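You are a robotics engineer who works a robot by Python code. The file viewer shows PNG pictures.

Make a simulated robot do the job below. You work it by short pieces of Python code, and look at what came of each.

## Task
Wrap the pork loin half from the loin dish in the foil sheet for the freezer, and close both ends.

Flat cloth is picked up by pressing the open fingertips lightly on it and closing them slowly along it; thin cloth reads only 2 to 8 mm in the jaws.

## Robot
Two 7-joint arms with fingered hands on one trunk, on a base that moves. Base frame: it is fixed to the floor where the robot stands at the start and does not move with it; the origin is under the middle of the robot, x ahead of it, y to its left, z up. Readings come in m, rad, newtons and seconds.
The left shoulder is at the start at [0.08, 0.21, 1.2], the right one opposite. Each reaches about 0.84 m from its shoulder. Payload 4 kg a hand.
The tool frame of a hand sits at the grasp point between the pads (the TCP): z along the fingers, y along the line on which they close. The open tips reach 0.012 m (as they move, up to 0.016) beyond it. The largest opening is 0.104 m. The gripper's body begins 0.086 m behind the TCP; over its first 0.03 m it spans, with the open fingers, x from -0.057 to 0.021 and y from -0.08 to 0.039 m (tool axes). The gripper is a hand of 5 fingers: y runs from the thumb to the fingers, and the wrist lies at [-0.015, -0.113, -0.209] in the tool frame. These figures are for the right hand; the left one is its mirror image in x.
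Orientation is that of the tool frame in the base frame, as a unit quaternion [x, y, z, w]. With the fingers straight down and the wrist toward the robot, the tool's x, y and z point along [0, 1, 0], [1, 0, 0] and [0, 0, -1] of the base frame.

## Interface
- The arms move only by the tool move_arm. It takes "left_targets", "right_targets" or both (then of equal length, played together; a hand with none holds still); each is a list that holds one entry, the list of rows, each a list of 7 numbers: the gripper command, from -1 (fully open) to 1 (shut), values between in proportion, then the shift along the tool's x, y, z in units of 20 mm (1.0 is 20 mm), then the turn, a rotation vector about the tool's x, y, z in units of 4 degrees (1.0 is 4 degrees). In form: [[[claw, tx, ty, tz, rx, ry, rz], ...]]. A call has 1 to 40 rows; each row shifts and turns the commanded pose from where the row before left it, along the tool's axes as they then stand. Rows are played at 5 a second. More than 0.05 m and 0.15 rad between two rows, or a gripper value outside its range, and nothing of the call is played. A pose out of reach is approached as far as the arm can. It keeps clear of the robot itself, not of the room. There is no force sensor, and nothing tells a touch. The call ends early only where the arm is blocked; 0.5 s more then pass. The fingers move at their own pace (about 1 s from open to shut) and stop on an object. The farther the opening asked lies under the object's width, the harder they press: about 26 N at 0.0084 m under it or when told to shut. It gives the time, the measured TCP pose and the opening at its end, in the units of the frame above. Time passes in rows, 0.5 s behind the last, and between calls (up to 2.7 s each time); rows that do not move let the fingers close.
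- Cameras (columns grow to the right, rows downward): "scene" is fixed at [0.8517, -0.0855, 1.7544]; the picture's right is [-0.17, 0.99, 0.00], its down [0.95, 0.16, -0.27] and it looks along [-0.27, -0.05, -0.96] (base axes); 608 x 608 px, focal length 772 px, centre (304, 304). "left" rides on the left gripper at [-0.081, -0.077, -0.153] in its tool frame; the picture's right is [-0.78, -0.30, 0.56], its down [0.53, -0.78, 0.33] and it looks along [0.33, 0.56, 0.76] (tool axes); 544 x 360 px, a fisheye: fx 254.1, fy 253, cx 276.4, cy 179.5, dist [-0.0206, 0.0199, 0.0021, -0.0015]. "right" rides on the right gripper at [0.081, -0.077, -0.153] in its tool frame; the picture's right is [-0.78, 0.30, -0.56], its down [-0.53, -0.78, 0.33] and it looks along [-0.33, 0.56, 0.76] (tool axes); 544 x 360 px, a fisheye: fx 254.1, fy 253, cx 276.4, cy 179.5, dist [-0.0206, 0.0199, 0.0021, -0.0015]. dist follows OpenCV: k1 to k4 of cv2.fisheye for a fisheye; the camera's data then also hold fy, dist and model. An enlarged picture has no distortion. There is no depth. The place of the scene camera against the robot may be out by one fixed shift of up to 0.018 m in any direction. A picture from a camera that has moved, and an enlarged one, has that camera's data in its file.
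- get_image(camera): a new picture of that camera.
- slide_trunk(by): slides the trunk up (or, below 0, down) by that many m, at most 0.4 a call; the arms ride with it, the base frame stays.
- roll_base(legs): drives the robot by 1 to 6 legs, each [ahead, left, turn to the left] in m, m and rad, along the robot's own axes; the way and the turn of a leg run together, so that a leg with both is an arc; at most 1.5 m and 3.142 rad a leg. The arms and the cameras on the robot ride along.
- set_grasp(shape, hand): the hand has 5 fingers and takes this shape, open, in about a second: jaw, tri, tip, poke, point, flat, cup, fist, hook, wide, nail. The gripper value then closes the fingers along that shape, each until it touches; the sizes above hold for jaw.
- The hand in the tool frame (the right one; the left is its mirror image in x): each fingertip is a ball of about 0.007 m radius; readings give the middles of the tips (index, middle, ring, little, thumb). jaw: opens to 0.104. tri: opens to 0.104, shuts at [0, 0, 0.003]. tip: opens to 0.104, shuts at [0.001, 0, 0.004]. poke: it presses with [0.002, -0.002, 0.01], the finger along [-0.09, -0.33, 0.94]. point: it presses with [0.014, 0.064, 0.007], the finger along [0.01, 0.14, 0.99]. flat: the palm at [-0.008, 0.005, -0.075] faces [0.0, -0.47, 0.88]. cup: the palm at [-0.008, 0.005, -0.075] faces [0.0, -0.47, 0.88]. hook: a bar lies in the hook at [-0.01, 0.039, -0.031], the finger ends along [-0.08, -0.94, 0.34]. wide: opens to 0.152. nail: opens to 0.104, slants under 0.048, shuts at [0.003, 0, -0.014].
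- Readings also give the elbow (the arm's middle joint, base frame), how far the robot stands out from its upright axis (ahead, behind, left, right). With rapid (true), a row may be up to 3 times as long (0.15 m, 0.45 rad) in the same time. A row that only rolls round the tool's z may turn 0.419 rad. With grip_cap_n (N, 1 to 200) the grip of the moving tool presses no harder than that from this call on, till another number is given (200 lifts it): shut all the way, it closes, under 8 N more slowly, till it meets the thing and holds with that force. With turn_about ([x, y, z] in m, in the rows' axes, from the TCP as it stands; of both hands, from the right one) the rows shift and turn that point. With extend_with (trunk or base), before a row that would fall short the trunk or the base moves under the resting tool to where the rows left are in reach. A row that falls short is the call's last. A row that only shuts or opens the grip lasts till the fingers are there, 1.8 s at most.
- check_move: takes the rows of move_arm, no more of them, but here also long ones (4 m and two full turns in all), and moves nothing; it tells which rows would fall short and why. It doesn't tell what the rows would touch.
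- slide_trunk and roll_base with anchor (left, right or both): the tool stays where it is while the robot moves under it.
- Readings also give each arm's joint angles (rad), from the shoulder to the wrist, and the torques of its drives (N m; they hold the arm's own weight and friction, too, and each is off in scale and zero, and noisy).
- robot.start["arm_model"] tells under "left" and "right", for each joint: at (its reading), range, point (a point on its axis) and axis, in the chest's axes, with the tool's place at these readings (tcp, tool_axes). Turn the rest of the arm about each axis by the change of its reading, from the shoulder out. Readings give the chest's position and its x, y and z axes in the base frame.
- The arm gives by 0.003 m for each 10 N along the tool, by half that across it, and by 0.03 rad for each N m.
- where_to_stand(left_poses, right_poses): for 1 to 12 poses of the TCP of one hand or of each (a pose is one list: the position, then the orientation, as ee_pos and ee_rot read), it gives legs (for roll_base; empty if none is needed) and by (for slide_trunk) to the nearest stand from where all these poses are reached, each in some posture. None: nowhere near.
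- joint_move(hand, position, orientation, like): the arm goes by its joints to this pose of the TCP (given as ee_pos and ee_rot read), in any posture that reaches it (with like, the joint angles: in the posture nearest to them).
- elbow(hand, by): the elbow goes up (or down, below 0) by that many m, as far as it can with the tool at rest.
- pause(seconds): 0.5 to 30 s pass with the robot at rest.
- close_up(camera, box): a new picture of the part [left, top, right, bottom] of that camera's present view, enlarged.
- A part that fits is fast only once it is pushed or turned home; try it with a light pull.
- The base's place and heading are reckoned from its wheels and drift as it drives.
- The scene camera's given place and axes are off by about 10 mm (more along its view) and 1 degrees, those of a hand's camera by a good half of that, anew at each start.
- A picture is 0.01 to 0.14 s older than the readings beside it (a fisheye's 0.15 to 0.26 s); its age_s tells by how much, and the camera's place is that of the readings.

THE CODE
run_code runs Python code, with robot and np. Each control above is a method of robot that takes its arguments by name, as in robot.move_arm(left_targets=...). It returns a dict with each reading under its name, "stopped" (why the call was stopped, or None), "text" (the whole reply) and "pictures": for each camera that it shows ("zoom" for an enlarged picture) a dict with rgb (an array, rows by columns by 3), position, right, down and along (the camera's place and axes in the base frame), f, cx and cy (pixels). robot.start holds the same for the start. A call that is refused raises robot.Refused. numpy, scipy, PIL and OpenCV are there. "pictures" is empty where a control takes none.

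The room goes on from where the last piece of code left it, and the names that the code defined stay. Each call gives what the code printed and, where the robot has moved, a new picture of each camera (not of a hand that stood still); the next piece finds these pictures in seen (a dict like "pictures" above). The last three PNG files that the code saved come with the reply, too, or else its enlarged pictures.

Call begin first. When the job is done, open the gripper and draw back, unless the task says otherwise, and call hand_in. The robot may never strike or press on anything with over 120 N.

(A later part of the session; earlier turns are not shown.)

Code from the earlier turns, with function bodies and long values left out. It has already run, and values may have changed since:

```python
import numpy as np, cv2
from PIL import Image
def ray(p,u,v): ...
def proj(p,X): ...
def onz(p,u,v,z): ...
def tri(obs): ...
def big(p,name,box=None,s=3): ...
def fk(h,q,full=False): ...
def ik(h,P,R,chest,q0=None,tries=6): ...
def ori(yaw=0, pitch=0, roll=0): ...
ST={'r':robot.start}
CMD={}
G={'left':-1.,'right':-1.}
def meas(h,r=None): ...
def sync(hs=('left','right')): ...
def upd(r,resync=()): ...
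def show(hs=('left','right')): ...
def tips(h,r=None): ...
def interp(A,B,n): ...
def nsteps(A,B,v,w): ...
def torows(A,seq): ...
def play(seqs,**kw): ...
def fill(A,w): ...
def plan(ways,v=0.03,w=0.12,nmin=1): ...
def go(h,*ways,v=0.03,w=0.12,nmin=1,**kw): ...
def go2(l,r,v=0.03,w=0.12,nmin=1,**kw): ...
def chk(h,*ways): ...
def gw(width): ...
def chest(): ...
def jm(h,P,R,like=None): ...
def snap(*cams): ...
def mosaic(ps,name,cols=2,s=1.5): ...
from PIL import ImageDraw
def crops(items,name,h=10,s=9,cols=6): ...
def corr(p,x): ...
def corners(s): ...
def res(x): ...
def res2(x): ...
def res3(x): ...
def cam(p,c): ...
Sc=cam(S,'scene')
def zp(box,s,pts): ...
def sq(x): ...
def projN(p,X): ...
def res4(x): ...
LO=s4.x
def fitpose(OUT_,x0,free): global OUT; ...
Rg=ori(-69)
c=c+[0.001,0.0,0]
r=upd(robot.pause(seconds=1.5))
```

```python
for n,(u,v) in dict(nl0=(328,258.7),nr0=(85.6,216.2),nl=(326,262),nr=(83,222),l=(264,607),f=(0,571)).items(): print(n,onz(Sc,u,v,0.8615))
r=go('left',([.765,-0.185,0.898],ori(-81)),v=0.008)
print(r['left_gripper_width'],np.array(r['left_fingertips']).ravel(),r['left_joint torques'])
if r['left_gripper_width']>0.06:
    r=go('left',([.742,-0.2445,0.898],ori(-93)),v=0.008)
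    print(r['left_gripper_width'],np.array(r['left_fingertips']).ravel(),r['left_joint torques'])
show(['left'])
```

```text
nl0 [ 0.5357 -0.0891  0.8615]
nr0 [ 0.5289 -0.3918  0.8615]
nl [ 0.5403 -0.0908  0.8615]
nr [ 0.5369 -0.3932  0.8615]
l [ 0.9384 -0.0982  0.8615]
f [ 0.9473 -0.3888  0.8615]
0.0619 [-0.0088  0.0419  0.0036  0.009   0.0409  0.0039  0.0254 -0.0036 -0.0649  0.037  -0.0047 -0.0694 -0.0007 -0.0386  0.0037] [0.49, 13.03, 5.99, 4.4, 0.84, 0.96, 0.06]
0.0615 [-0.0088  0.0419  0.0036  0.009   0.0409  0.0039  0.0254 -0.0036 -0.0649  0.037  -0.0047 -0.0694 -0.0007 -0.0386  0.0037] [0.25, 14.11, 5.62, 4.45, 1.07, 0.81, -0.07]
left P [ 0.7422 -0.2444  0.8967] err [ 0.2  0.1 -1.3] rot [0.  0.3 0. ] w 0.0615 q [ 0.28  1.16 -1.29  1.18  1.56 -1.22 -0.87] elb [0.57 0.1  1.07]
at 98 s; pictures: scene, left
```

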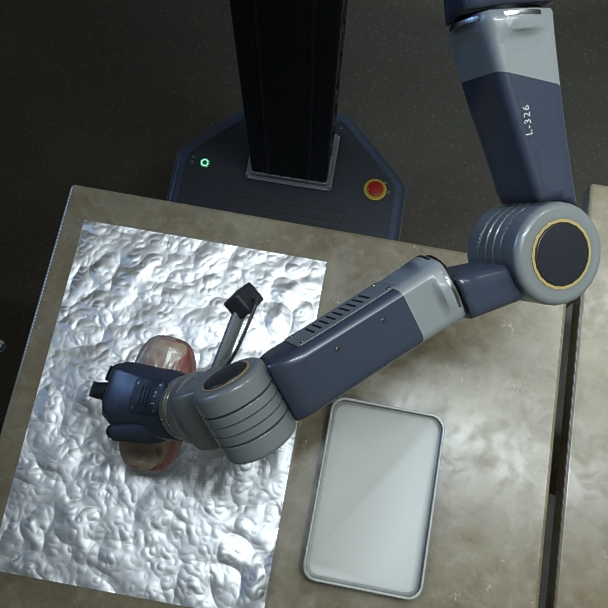

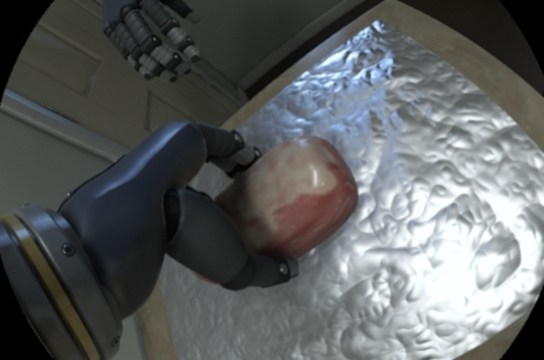

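```python
x0=LO.copy(); x0[:4]=[.742,-.244,.905,0]
z=robot.close_up(camera='scene',box=[70,315,250,495])
p=cam(z['pictures']['zoom'],'scene')
im=Image.fromarray(p['rgb'].astype(np.uint8)); d=ImageDraw.Draw(im)
x0[:4]=[.7445,-.2435,.905,-0.005]
hull=cv2.convexHull(projN(p,sq(x0)).astype(np.float32))[:,0]
d.line([tuple(q) for q in np.r_[hull,hull[:1]]],fill='lime'); im.save('o.png')
```

```text
at 98 s; pictures: o.png
```

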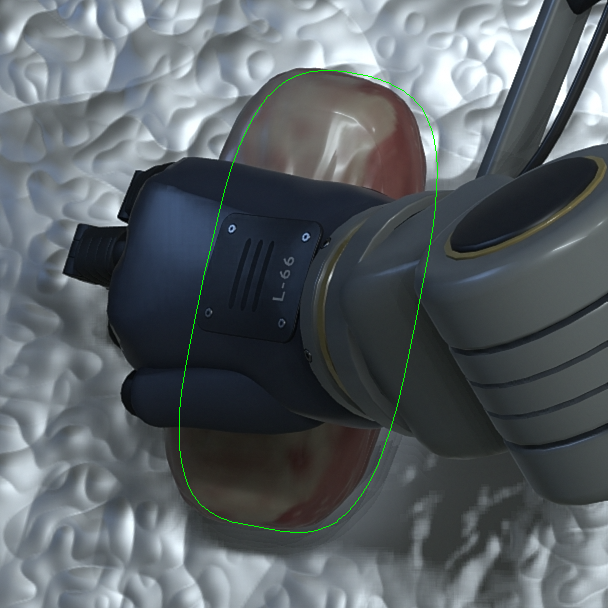

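```python
go('left',([.742,-0.241,0.897],),([.742,-0.241,0.883],),v=0.004)
print(ST['r']['left_joint torques'])
go('left',(None,None,gw(0.066)),nmin=2)
go('left',(None,None,gw(0.095)),nmin=5)
go('left',([.742,-0.241,0.96],),v=0.015)
go('left',([.72,-0.02,1.0],ori(-80)))
show()
z=robot.close_up(camera='right',box=[160,20,380,200])
```

```text
[0.84, 12.12, 4.2, 4.41, 0.76, 0.44, 0.09]
left P [ 0.72   -0.0196  1.0003] err [0.  0.4 0.3] rot [-0.1  0.1 -0. ] w 0.0944 q [ 0.91  1.25 -1.16  1.51  1.7  -1.52 -0.86] elb [0.47 0.23 1.1 ]
right P [ 0.7186 -0.4685  0.9605] err [-1.4  1.5  0.5] rot [-0.1  0.4 -0.2] w 0.1038 q [ 0.98  1.07 -1.01  1.41  1.54 -1.7  -1.07] elb [ 0.44 -0.64  1.04]
at 107 s; pictures: scene, left, 105_zoom.png
```

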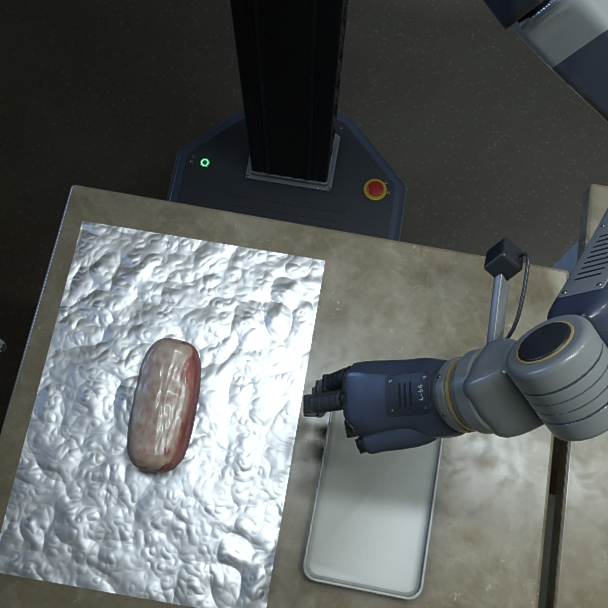

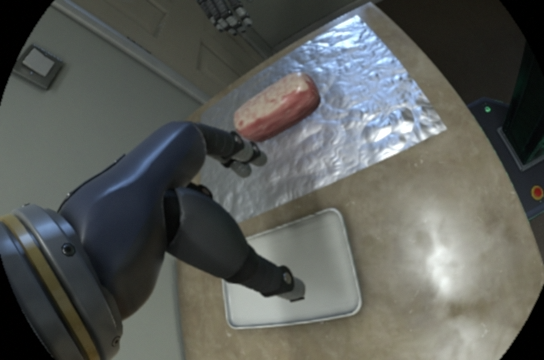

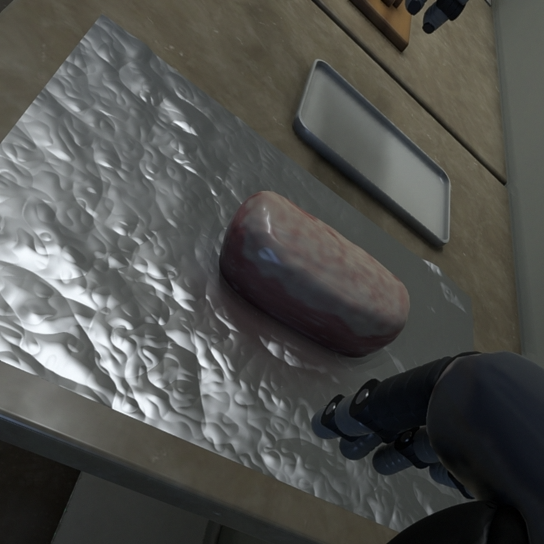

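```python
print([onz(Sc,u,v,0.8615) for u,v in [(325,261),(266,607),(82,223),(0,572)]])
r=upd(robot.set_grasp(shape='jaw',hand='left')); G['left']=-1
def eL(x): return -0.0922+(x-0.54)*(-0.0958+0.0922)/0.4
wd=0.030; yt=eL(.63)-0.006; yc=yt-(wd+0.014)/2
Rl=ori(-90,-1.0)
go('left',([.625,yc,0.93],Rl,gw(wd)),([.625,yc,0.88],),grip_cap_n=10)
go('right',([.66,-0.36,0.97],ori(80)))
for z in (0.876,0.874,0.872,0.870):
    r=go('left',([.625,yc,z],)); P,R=meas('left')
    print(z,P,np.round(r['left_joint torques'],1))
print(tips('left'))
z=robot.close_up(camera='left',box=[200,120,360,280])
```

```text
[array([ 0.5392, -0.0922,  0.8615]), array([ 0.9381, -0.096 ,  0.8615]), array([ 0.5383, -0.3941,  0.8615]), array([ 0.9483, -0.3886,  0.8615])]
0.876 [ 0.6239 -0.1208  0.8761] [ 0.4  8.   4.1  4.4  0.6  0.5 -0.1]
0.874 [ 0.6244 -0.1208  0.8737] [ 0.8  7.1  3.9  4.4  0.5  0.6 -0. ]
0.872 [ 0.6252 -0.1225  0.8717] [ 0.1  7.1  3.1  3.5  0.3  0.3 -0.1]
0.87 [ 0.6252 -0.1226  0.8716] [ 1.1  6.6  1.2  2.6 -0.3 -0.1 -0.2]
[[ 0.6192 -0.1435  0.8671]
 [ 0.6371 -0.144   0.8669]
 [ 0.6535 -0.1449  0.8708]
 [ 0.6685 -0.1478  0.8841]
 [ 0.6249 -0.0999  0.8688]]
at 114 s; pictures: scene, right, left, 114_zoom.png
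```

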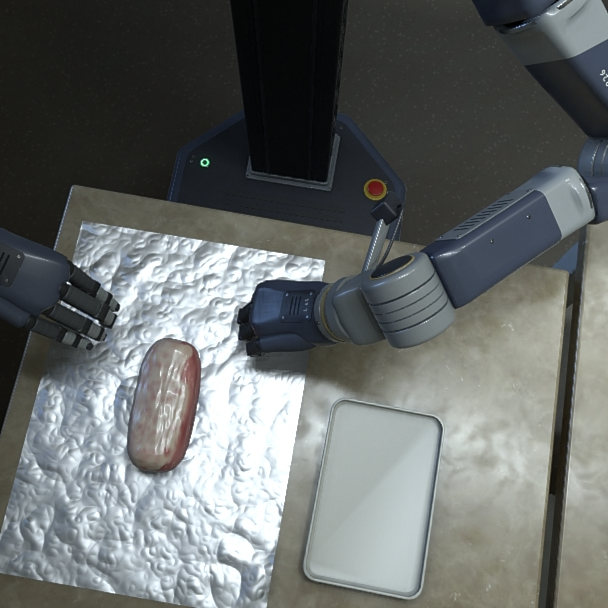

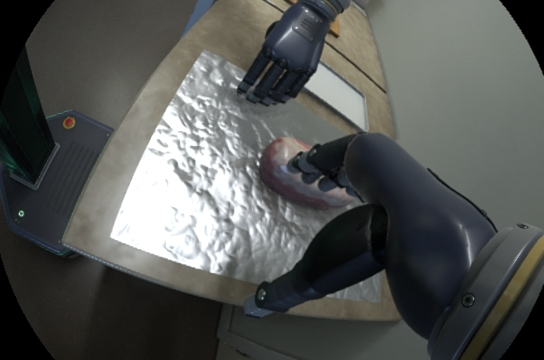

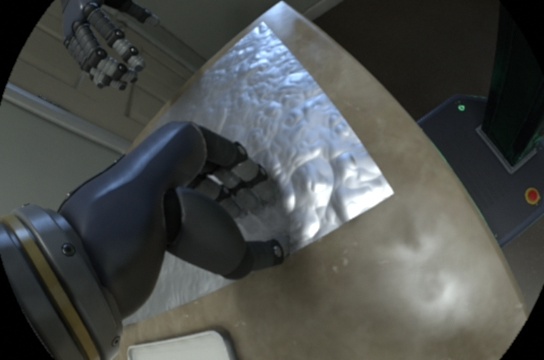

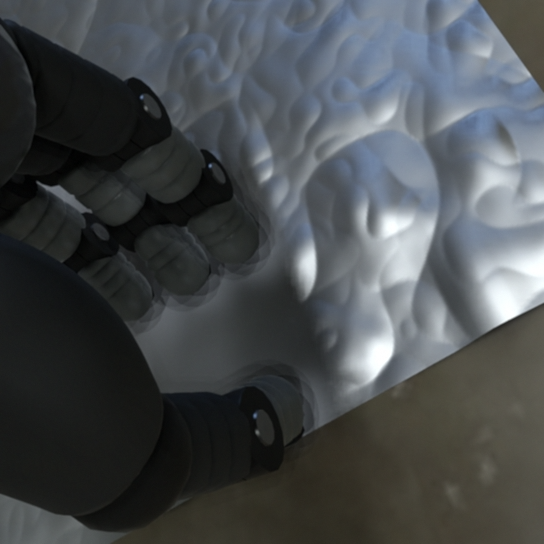

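```python
Rl=ori(-90,1.8)
r=go('left',([.625,yc,0.8695],Rl),nmin=2); print(tips('left')[:,2],r['left_joint torques'])
r=go('left',([.625,yc-0.008,0.8695],None,gw(0.015)),nmin=8); print(r['left_gripper_width'],tips('left'),r['left_joint torques'])
z=robot.close_up(camera='left',box=[200,120,360,280])
```

```text
[0.8683 0.8681 0.8721 0.8855 0.8686] [0.65, 6.92, 1.32, 3.19, -0.11, 0.08, -0.14]
0.0136 [[ 0.6196 -0.1388  0.8699]
 [ 0.6368 -0.143   0.8693]
 [ 0.6536 -0.1398  0.8719]
 [ 0.668  -0.1418  0.8842]
 [ 0.6249 -0.1244  0.8708]] [0.22, 7.01, 2.53, 3.75, 0.15, 0.07, -0.06]
at 118 s; pictures: scene, left, 118_zoom.png
```

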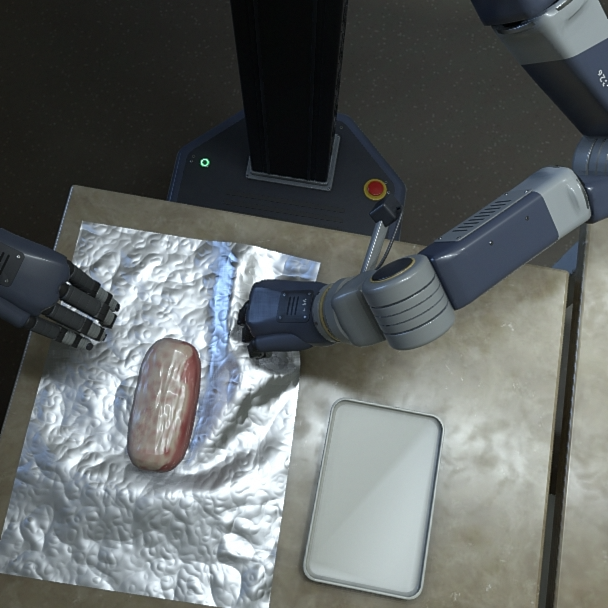

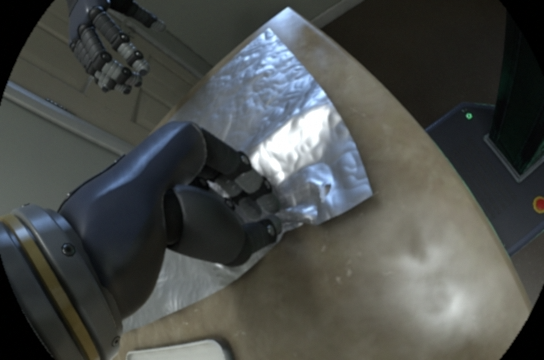

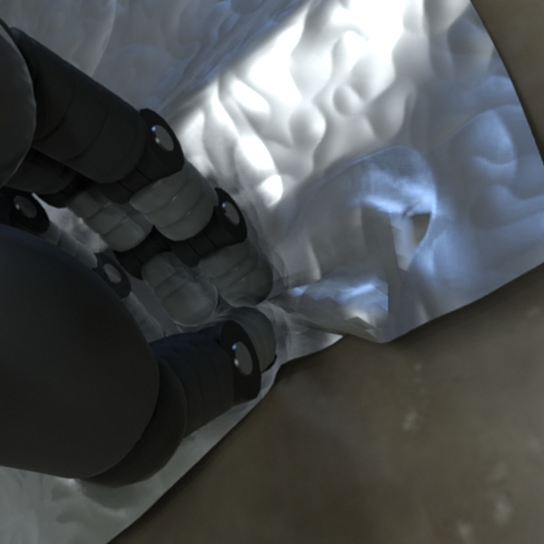

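```python
z=robot.close_up(camera='left',box=[290,160,370,240])
z=robot.close_up(camera='right',box=[160,30,340,190])
z=robot.close_up(camera='scene',box=[180,230,340,390])
```

```text
at 118 s; pictures: 120_zoom.png, 121_zoom.png, 122_zoom.png
```

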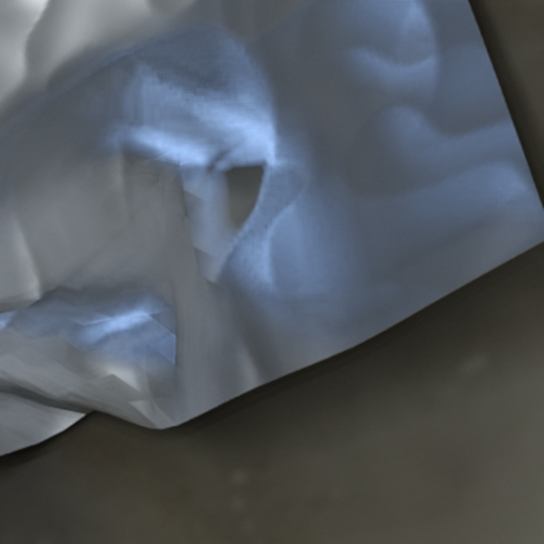

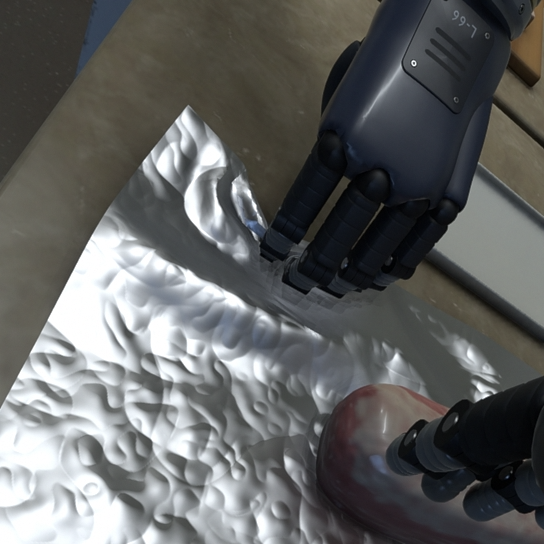

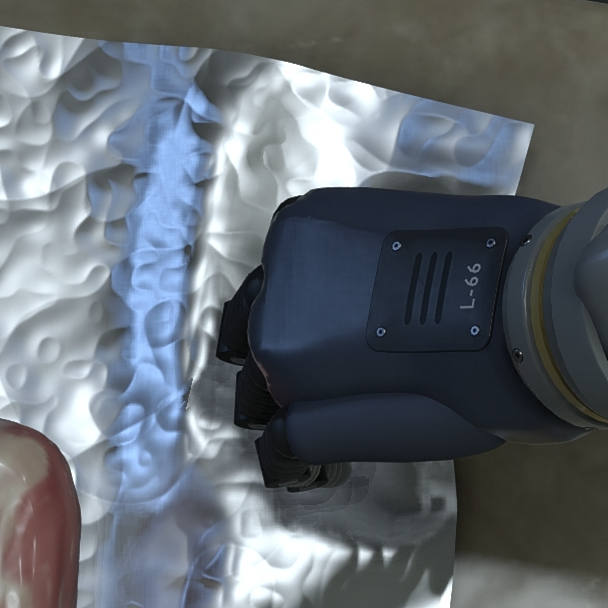

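```python
r=go('left',(None,None,1),nmin=4,grip_cap_n=8); print(r['left_gripper_width'],np.array(r['left_fingertips']).ravel())
r=go('left',([.625,yc-0.012,0.91],),v=0.006); print(r['left_gripper_width'],np.array(r['left_fingertips']).ravel())
z=robot.close_up(camera='left',box=[200,100,400,300])
z=robot.close_up(camera='right',box=[160,20,380,220])
```

```text
0.0075 [-0.0062  0.009   0.0028  0.0113  0.0094  0.0021  0.0278  0.0068 -0.0003  0.0425  0.0089 -0.0122 -0.0001 -0.0031  0.0011]
0.0002 [-0.0059  0.0077  0.0038  0.0109  0.0077  0.0032  0.028   0.0032  0.0002  0.0433  0.0043 -0.0124 -0.0003 -0.0042  0.003 ]
at 121 s; pictures: scene, left, 125_zoom.png, 126_zoom.png
```

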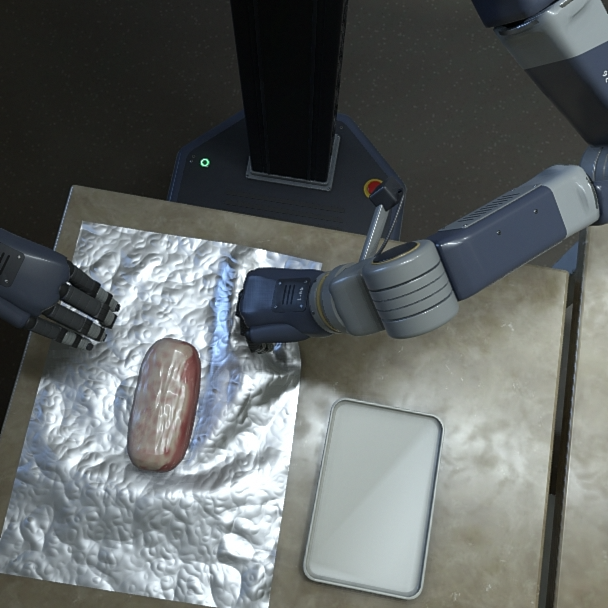

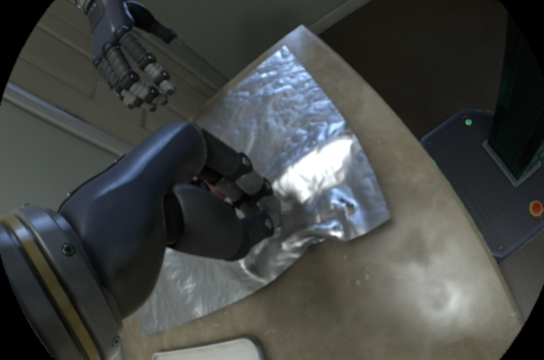

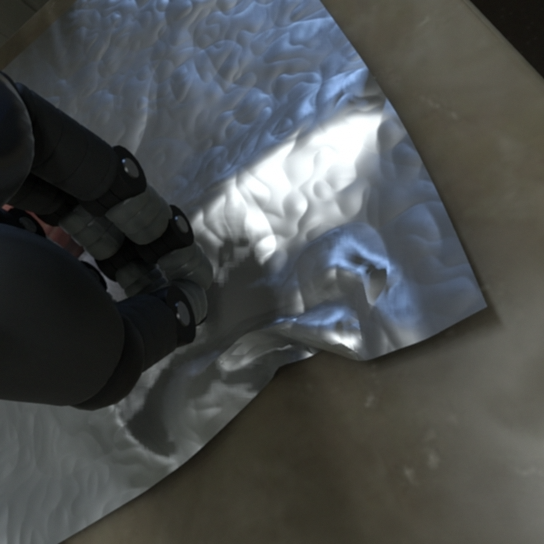

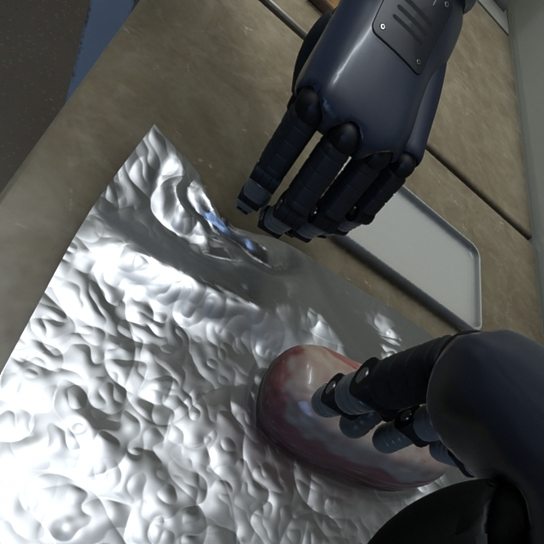

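```python
go('left',([.625,-0.10,0.97],None,-1))
r=upd(robot.set_grasp(shape='flat',hand='left')); G['left']=-1; FLAT=np.array(r['left_fingertips']); print(FLAT)
for pit in (0,20,40):
    R=ori(-80,pit); print(pit,'cam',R@[-0.081,-0.077,-0.153],'wrist',R@[0.015,-0.113,-0.209],'tips z',(FLAT@R.T)[:,2])
chk('left',([.60,0.06,0.96],ori(-80,35)))
```

```text
[[-0.0108  0.0933 -0.0209]
 [ 0.0112  0.1012 -0.0145]
 [ 0.0322  0.0963 -0.0222]
 [ 0.0535  0.0719 -0.0318]
 [-0.0469  0.0516 -0.0454]]
0 cam [-0.0931  0.0618  0.153 ] wrist [-0.0049  0.1139  0.209 ] tips z [0.0209 0.0145 0.0222 0.0318 0.0454]
20 cam [-0.1014  0.1087  0.1174] wrist [-0.0161  0.1776  0.1577] tips z [0.0516 0.0482 0.0538 0.0545 0.0603]
40 cam [-0.1071  0.1409  0.0677] wrist [-0.0236  0.2202  0.0875] tips z [0.076  0.0762 0.0789 0.0706 0.0679]
every row is in reach
left fingertips at the last pose, as now bent (base frame): [[0.601, -0.005, 1.031], [0.624, -0.012, 1.03], [0.643, 0.0, 1.033], [0.661, 0.029, 1.028], [0.557, 0.035, 1.027]]
at 123 s; pictures: scene, left
```

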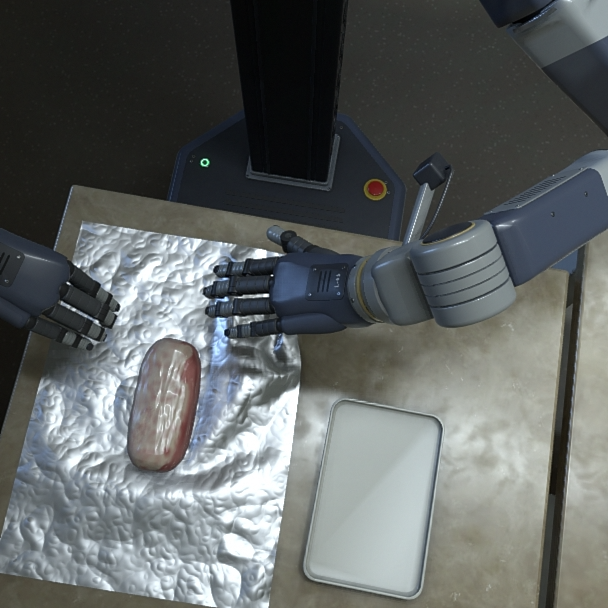

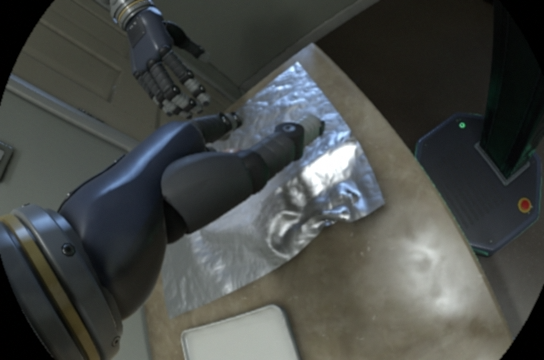

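```python
go('left',([.66,0.06,0.93],ori(-80,15)),([.66,0.06,0.868],ori(-80,20)))
show(['left']); print(tips('left'))
z=robot.close_up(camera='left',box=[230,90,410,270])
```

```text
left P [0.6603 0.0606 0.8686] err [0.3 0.6 0.6] rot [ 0.2  0.4 -0.2] w 0.0001 q [ 1.33  0.84 -1.29  1.36  1.79 -1.55 -1.48] elb [0.34 0.22 1.  ]
[[ 0.6638 -0.0208  0.9199]
 [ 0.6878 -0.0293  0.9219]
 [ 0.7077 -0.0165  0.9244]
 [ 0.7231  0.0132  0.9243]
 [ 0.6267  0.0167  0.9323]]
at 126 s; pictures: scene, left, 133_zoom.png
```

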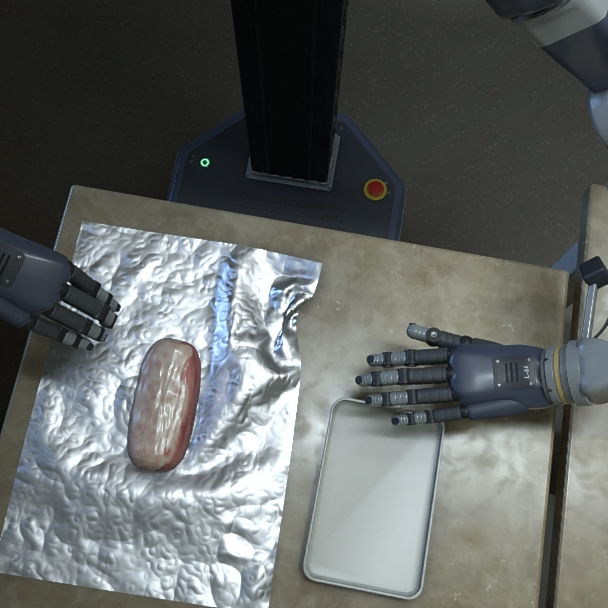

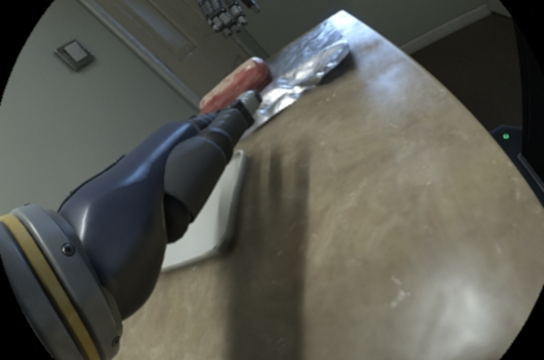

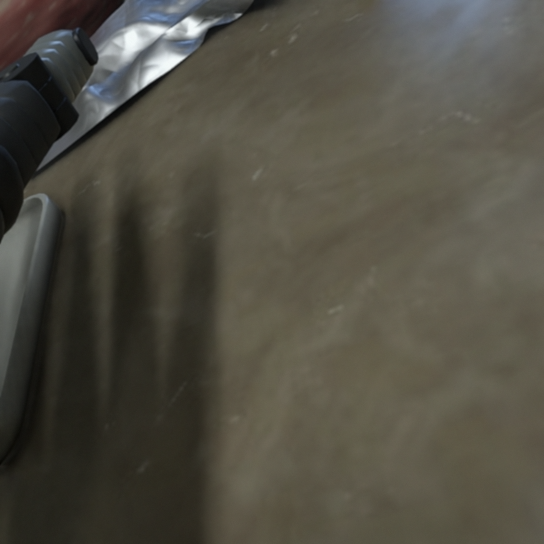

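```python
zl=robot.close_up(camera='left',box=[255,25,365,135])['pictures']['zoom']
zs=robot.close_up(camera='scene',box=[220,235,350,365])['pictures']['zoom']
zr=robot.close_up(camera='right',box=[170,30,290,150])['pictures']['zoom']
```

```text
at 126 s; pictures: 135_zoom.png, 136_zoom.png, 137_zoom.png
```

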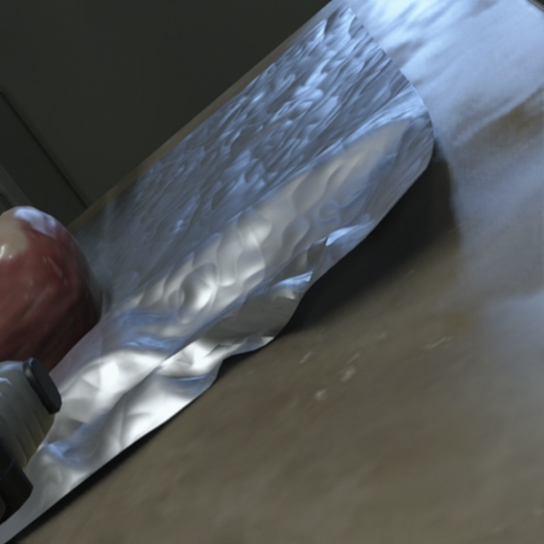

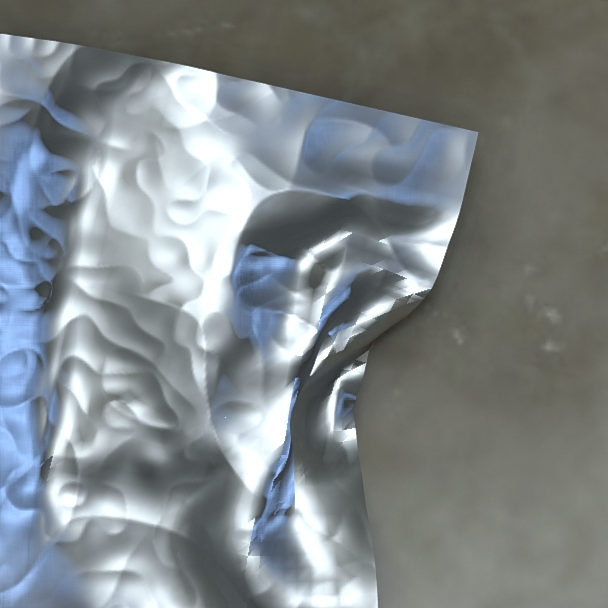

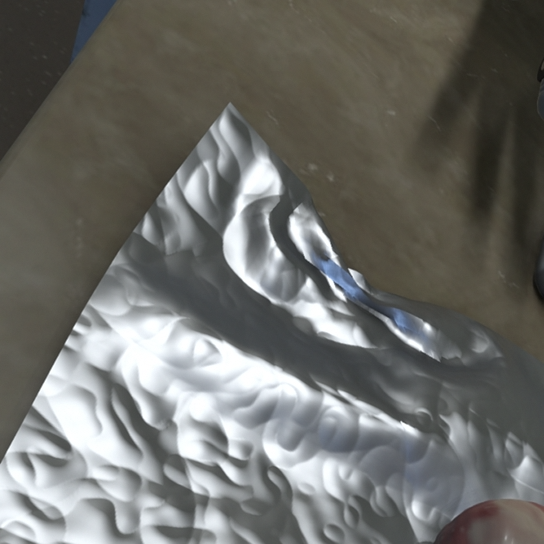

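```python
a,b,c_=cam(zs,'scene'),cam(zr,'right'),cam(zl,'left')
X,e=tri([(a,478,132),(b,231,102)]); print(X,e,proj(c_,X))
print(tri([(a,478,132),(b,231,102),(c_,428,168)]))
for uv in [(432,291),(368,352),(357,420),(376,560)]:
    print(uv,[ (z,onz(a,*uv,z).round(3),proj(c_,onz(a,*uv,z)).round()) for z in (.862,.872,.882)])
print([ (z,onz(a,478,132,z).round(3),proj(c_,onz(a,478,132,z)).round()) for z in (.862,.872,.882,.892)])
```

```text
[ 0.5515 -0.0948  0.8861] [0.0009, 0.0009] [408.5297 166.0427]
(array([ 0.5501, -0.0938,  0.8839]), [0.0009, 0.0024, 0.0022])
(432, 291) [(0.862, array([ 0.587, -0.1  ,  0.862]), array([329., 321.])), (0.872, array([ 0.59 , -0.1  ,  0.872]), array([302., 299.])), (0.882, array([ 0.592, -0.1  ,  0.882]), array([274., 276.]))]
(368, 352) [(0.862, array([ 0.605, -0.114,  0.862]), array([268., 339.])), (0.872, array([ 0.608, -0.113,  0.872]), array([243., 319.])), (0.882, array([ 0.611, -0.113,  0.882]), array([217., 298.]))]
(357, 420) [(0.862, array([ 0.623, -0.114,  0.862]), array([218., 375.])), (0.872, array([ 0.626, -0.113,  0.872]), array([193., 355.])), (0.882, array([ 0.628, -0.113,  0.882]), array([168., 335.]))]
(376, 560) [(0.862, array([ 0.658, -0.103,  0.862]), array([129., 454.])), (0.872, array([ 0.66 , -0.103,  0.872]), array([104., 435.])), (0.882, array([ 0.662, -0.103,  0.882]), array([ 79., 416.]))]
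[(0.862, array([ 0.543, -0.095,  0.862]), array([483., 224.])), (0.872, array([ 0.546, -0.095,  0.872]), array([454., 200.])), (0.882, array([ 0.549, -0.095,  0.882]), array([424., 174.])), (0.892, array([ 0.553, -0.095,  0.892]), array([394., 148.]))]
at 126 s; pictures: none, as the robot has not moved
```

```python
def at(tip_local,X,R): return np.array(X,float)-R@np.array(tip_local)
for roll in (-15,15):
    R=ori(-95,3,roll); print(roll,(FLAT-FLAT[2])@R.T)
Rf=ori(-95,3,-15) if ((FLAT[2]-FLAT[1])@ori(-95,3,-15).T)[2]<((FLAT[2]-FLAT[1])@ori(-95,3,15).T)[2] else ori(-95,3,15)
P1=at(FLAT[2],[.558,-0.070,0.90],Rf); P2=at(FLAT[2],[.558,-0.070,0.8715],Rf)
chk('left',(P1,Rf),(P2,),(at(FLAT[2],[.558,-0.115,0.8715],Rf),),(at(FLAT[2],[.76,-0.125,0.8715],Rf),))
print('wrist',P2+Rf@[0.015,-0.113,-0.209],'cam',P2+Rf@[-0.081,-0.077,-0.153])
```

```text
-15 [[-0.0414  0.0071  0.0097]
 [-0.0226 -0.003  -0.0017]
 [ 0.      0.      0.    ]
 [ 0.0251  0.0225  0.0025]
 [-0.066   0.0528  0.0405]]
15 [[-0.0408  0.0059 -0.0125]
 [-0.0187 -0.004  -0.0126]
 [ 0.      0.      0.    ]
 [ 0.0202  0.0235  0.0135]
 [-0.0782  0.0518 -0.0004]]
every row is in reach
left fingertips at the last pose, as now bent (base frame): [[0.718, -0.118, 0.882], [0.738, -0.133, 0.875], [0.761, -0.127, 0.873], [0.786, -0.104, 0.875], [0.699, -0.079, 0.913]]
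wrist [0.6087 0.1451 1.0452] cam [0.4986 0.1171 1.0179]
at 126 s; pictures: scene
```

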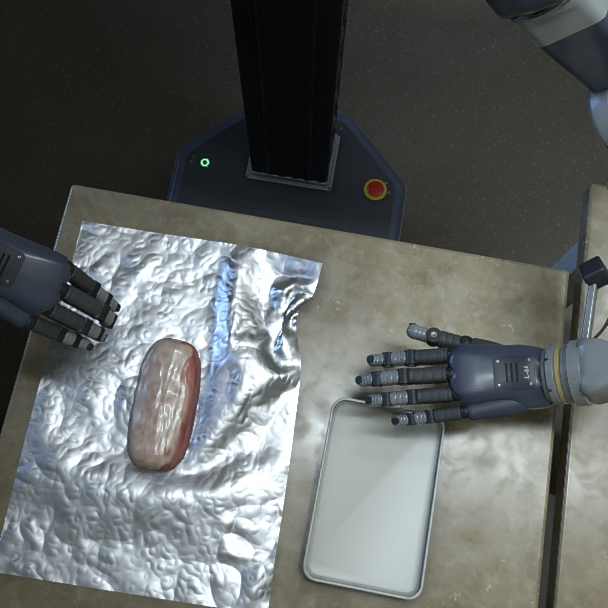

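```python
def loc(h): return np.array(ST['r'][h+'_fingertips'])
print(loc('left'))
Rf=ori(-95,6,-13)
go('left',(at(loc('left')[2],[.558,-0.068,0.90],Rf),Rf))
print(tips('left')); 
t=loc('left'); P=at(t[2],[.558,-0.068,0.87],Rf); P[2]=0.8695-(t@Rf.T)[:,2].min()
go('left',(P,),v=0.01); print(tips('left')); show(['left'])
z=robot.close_up(camera='scene',box=[260,200,400,340])
```

```text
[[-0.0108  0.0933 -0.0209]
 [ 0.0114  0.1058 -0.0187]
 [ 0.0332  0.0981 -0.0243]
 [ 0.0535  0.073  -0.0333]
 [-0.041   0.0567 -0.0471]]
[[ 0.5142 -0.0595  0.9068]
 [ 0.5336 -0.0734  0.9008]
 [ 0.5567 -0.0678  0.9005]
 [ 0.5808 -0.0445  0.9022]
 [ 0.4951 -0.0163  0.9356]]
[[ 0.515  -0.0596  0.8753]
 [ 0.5344 -0.0735  0.8694]
 [ 0.5575 -0.0678  0.869 ]
 [ 0.5816 -0.0445  0.8706]
 [ 0.496  -0.0162  0.9039]]
left P [0.5285 0.0312 0.8432] err [-0.184   0.4007  0.0743] rot [ 0.2  0.3 -0.2] w 0.0001 q [ 1.48  0.87 -1.62  1.69  1.64 -1.7  -1.32] elb [0.31 0.23 1.01]
at 128 s; pictures: scene, left, 142_zoom.png
```

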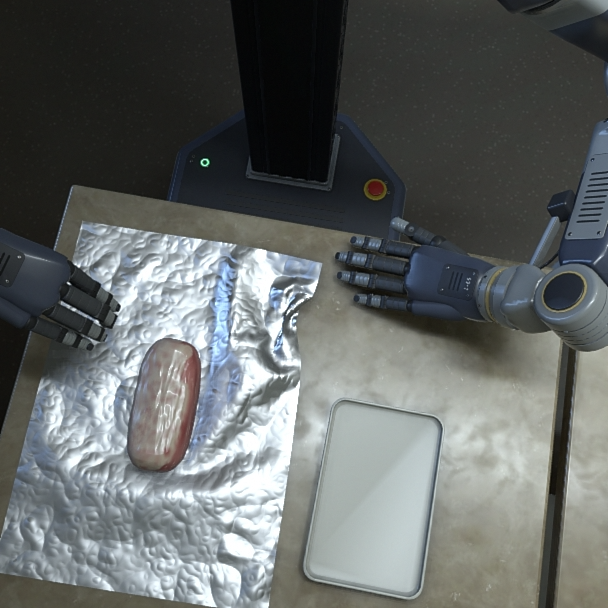

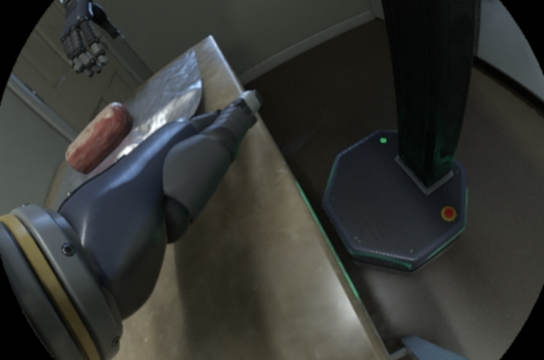

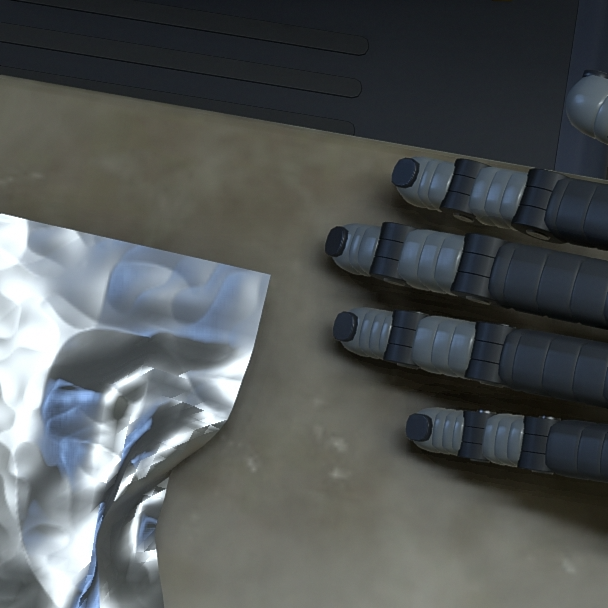

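```python
p=cam(z['pictures']['zoom'],'scene'); print([proj(p,t).round() for t in tips('left')])
def rel(h,d,R=None,g=None): return (CMD[h][0]+np.array(d,float),R,g)
go('left',rel('left',[-0.001,-0.042,0]),v=0.005)
z=robot.close_up(camera='scene',box=[240,200,380,340])
go('left',rel('left',[0,-0.004,0.012]),v=0.004)
print(tips('left'))
z=robot.close_up(camera='scene',box=[240,200,380,340])
z=robot.close_up(camera='right',box=[160,10,320,170])
```

```text
[array([414., 185.]), array([353., 250.]), array([361., 332.]), array([433., 427.]), array([590., 108.])]
[[ 0.5144 -0.1039  0.8884]
 [ 0.5351 -0.1187  0.8811]
 [ 0.5582 -0.1131  0.8808]
 [ 0.5837 -0.0902  0.8829]
 [ 0.4964 -0.0615  0.9156]]
at 132 s; pictures: scene, left, 145_zoom.png, 147_zoom.png, 148_zoom.png
```

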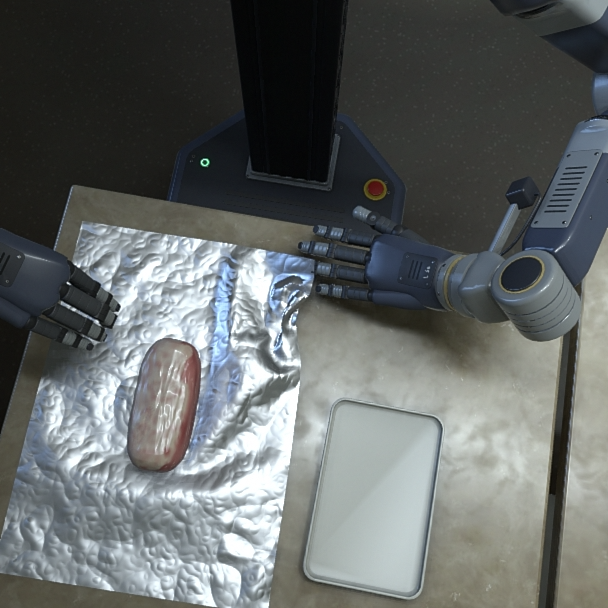

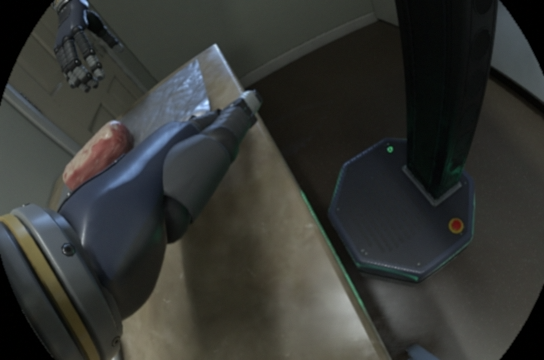

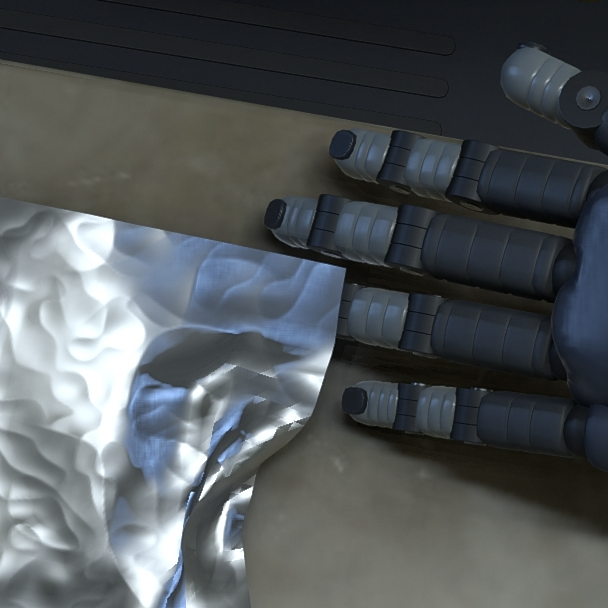

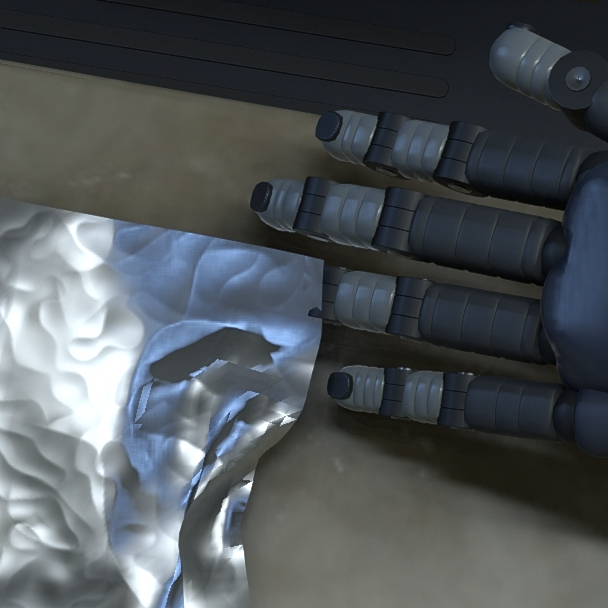

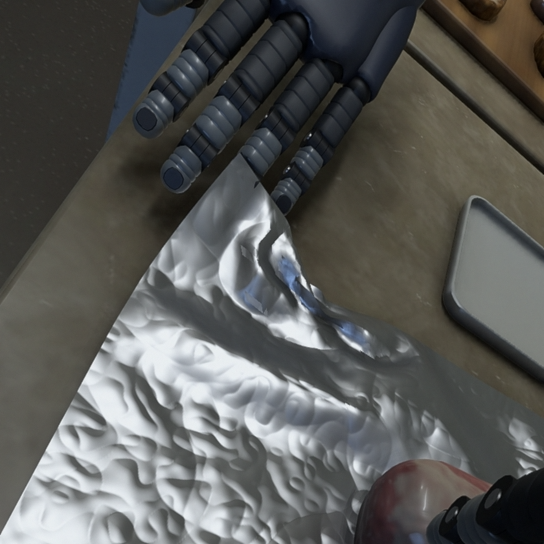

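```python
go('left',rel('left',[0,-0.018,0.0]),v=0.004)
go('left',rel('left',[0.025,-0.004,-0.005]),v=0.004)
print(tips('left'))
z=robot.close_up(camera='scene',box=[220,210,380,370])
go('left',rel('left',[0.03,-0.003,-0.002]),v=0.004)
print(tips('left'))
z=robot.close_up(camera='right',box=[160,10,340,190])
```

```text
[[ 0.5407 -0.1257  0.8843]
 [ 0.5605 -0.1406  0.8783]
 [ 0.5836 -0.135   0.878 ]
 [ 0.6093 -0.1118  0.879 ]
 [ 0.5218 -0.0834  0.9128]]
[[ 0.5682 -0.1287  0.88  ]
 [ 0.5881 -0.1433  0.8737]
 [ 0.6113 -0.1377  0.8734]
 [ 0.6367 -0.1161  0.8757]
 [ 0.5496 -0.0861  0.9083]]
at 138 s; pictures: scene, left, 152_zoom.png, 154_zoom.png
```

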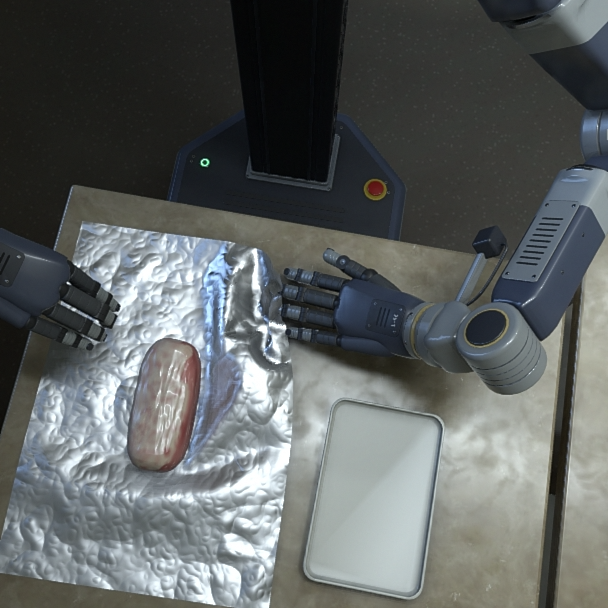

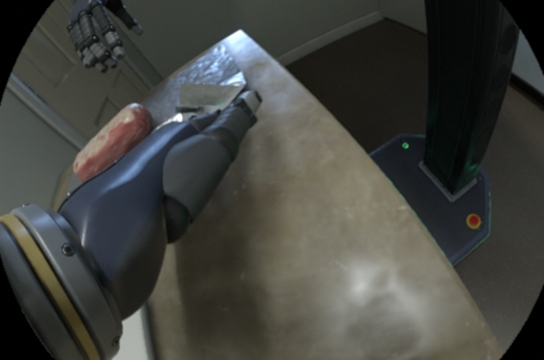

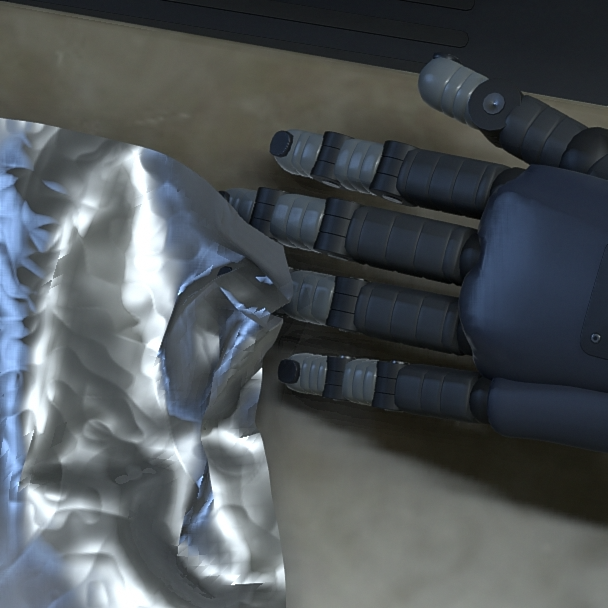

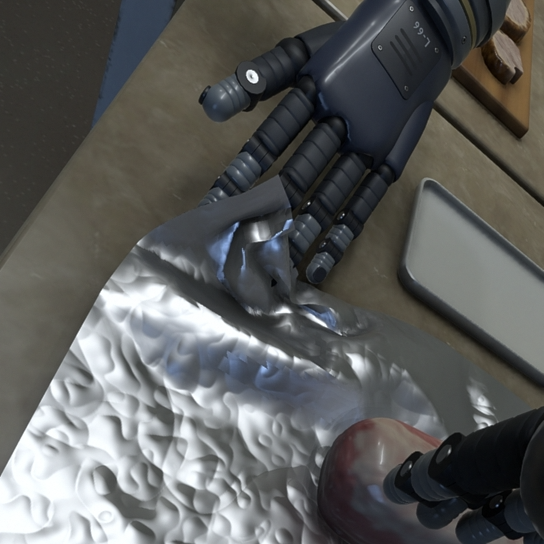

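```python
z=robot.close_up(camera='scene',box=[200,230,340,370])
z=robot.close_up(camera='left',box=[140,50,280,160])
z=robot.close_up(camera='right',box=[200,45,300,145])
```

```text
at 138 s; pictures: 156_zoom.png, 157_zoom.png, 158_zoom.png
```

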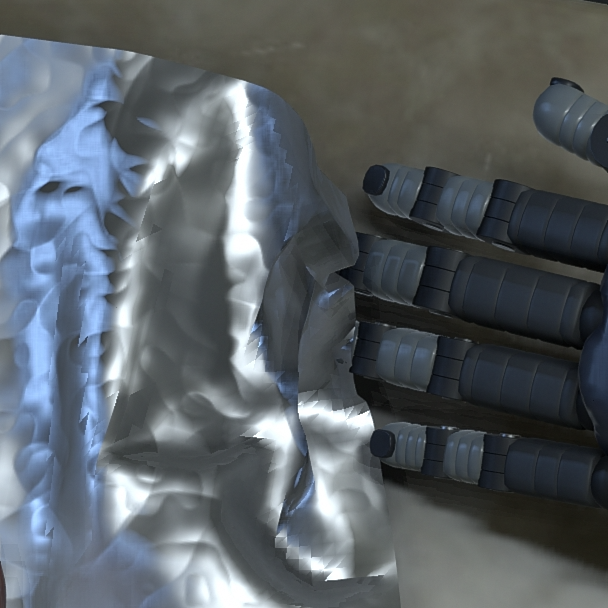

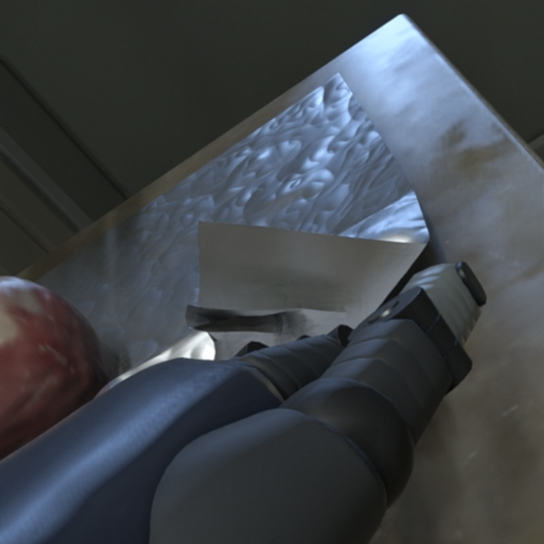

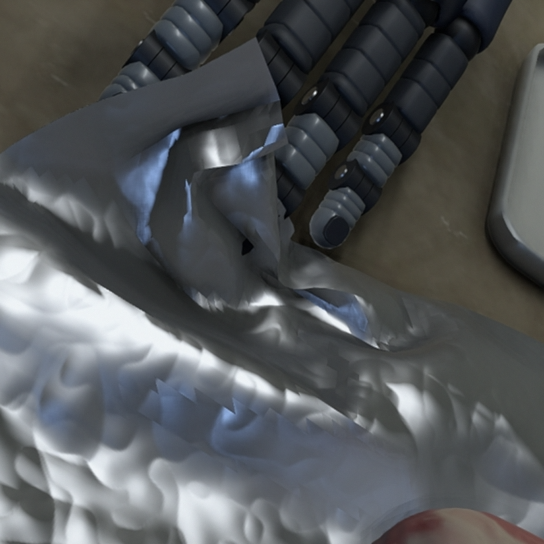

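```python
go('left',rel('left',[-0.02,0.012,0.003]),rel('left',[-0.04,0.05,0.003]),v=0.005)
go('left',([.60,0.04,0.90],ori(-80,10)))
show(['left'])
zs=robot.close_up(camera='scene',box=[200,230,340,370])['pictures']['zoom']
zl=robot.close_up(camera='left',box=[200,30,340,170])['pictures']['zoom']
zr=robot.close_up(camera='right',box=[190,35,310,155])['pictures']['zoom']
```

```text
left P [0.6001 0.0385 0.8993] err [ 0.1 -1.5 -0.7] rot [ 0.1 -0.2 -0.2] w 0.0001 q [ 1.52  0.86 -1.4   1.77  1.66 -1.56 -1.22] elb [0.3  0.23 1.  ]
at 142 s; pictures: scene, left, 161_zoom.png, 162_zoom.png, 163_zoom.png
```

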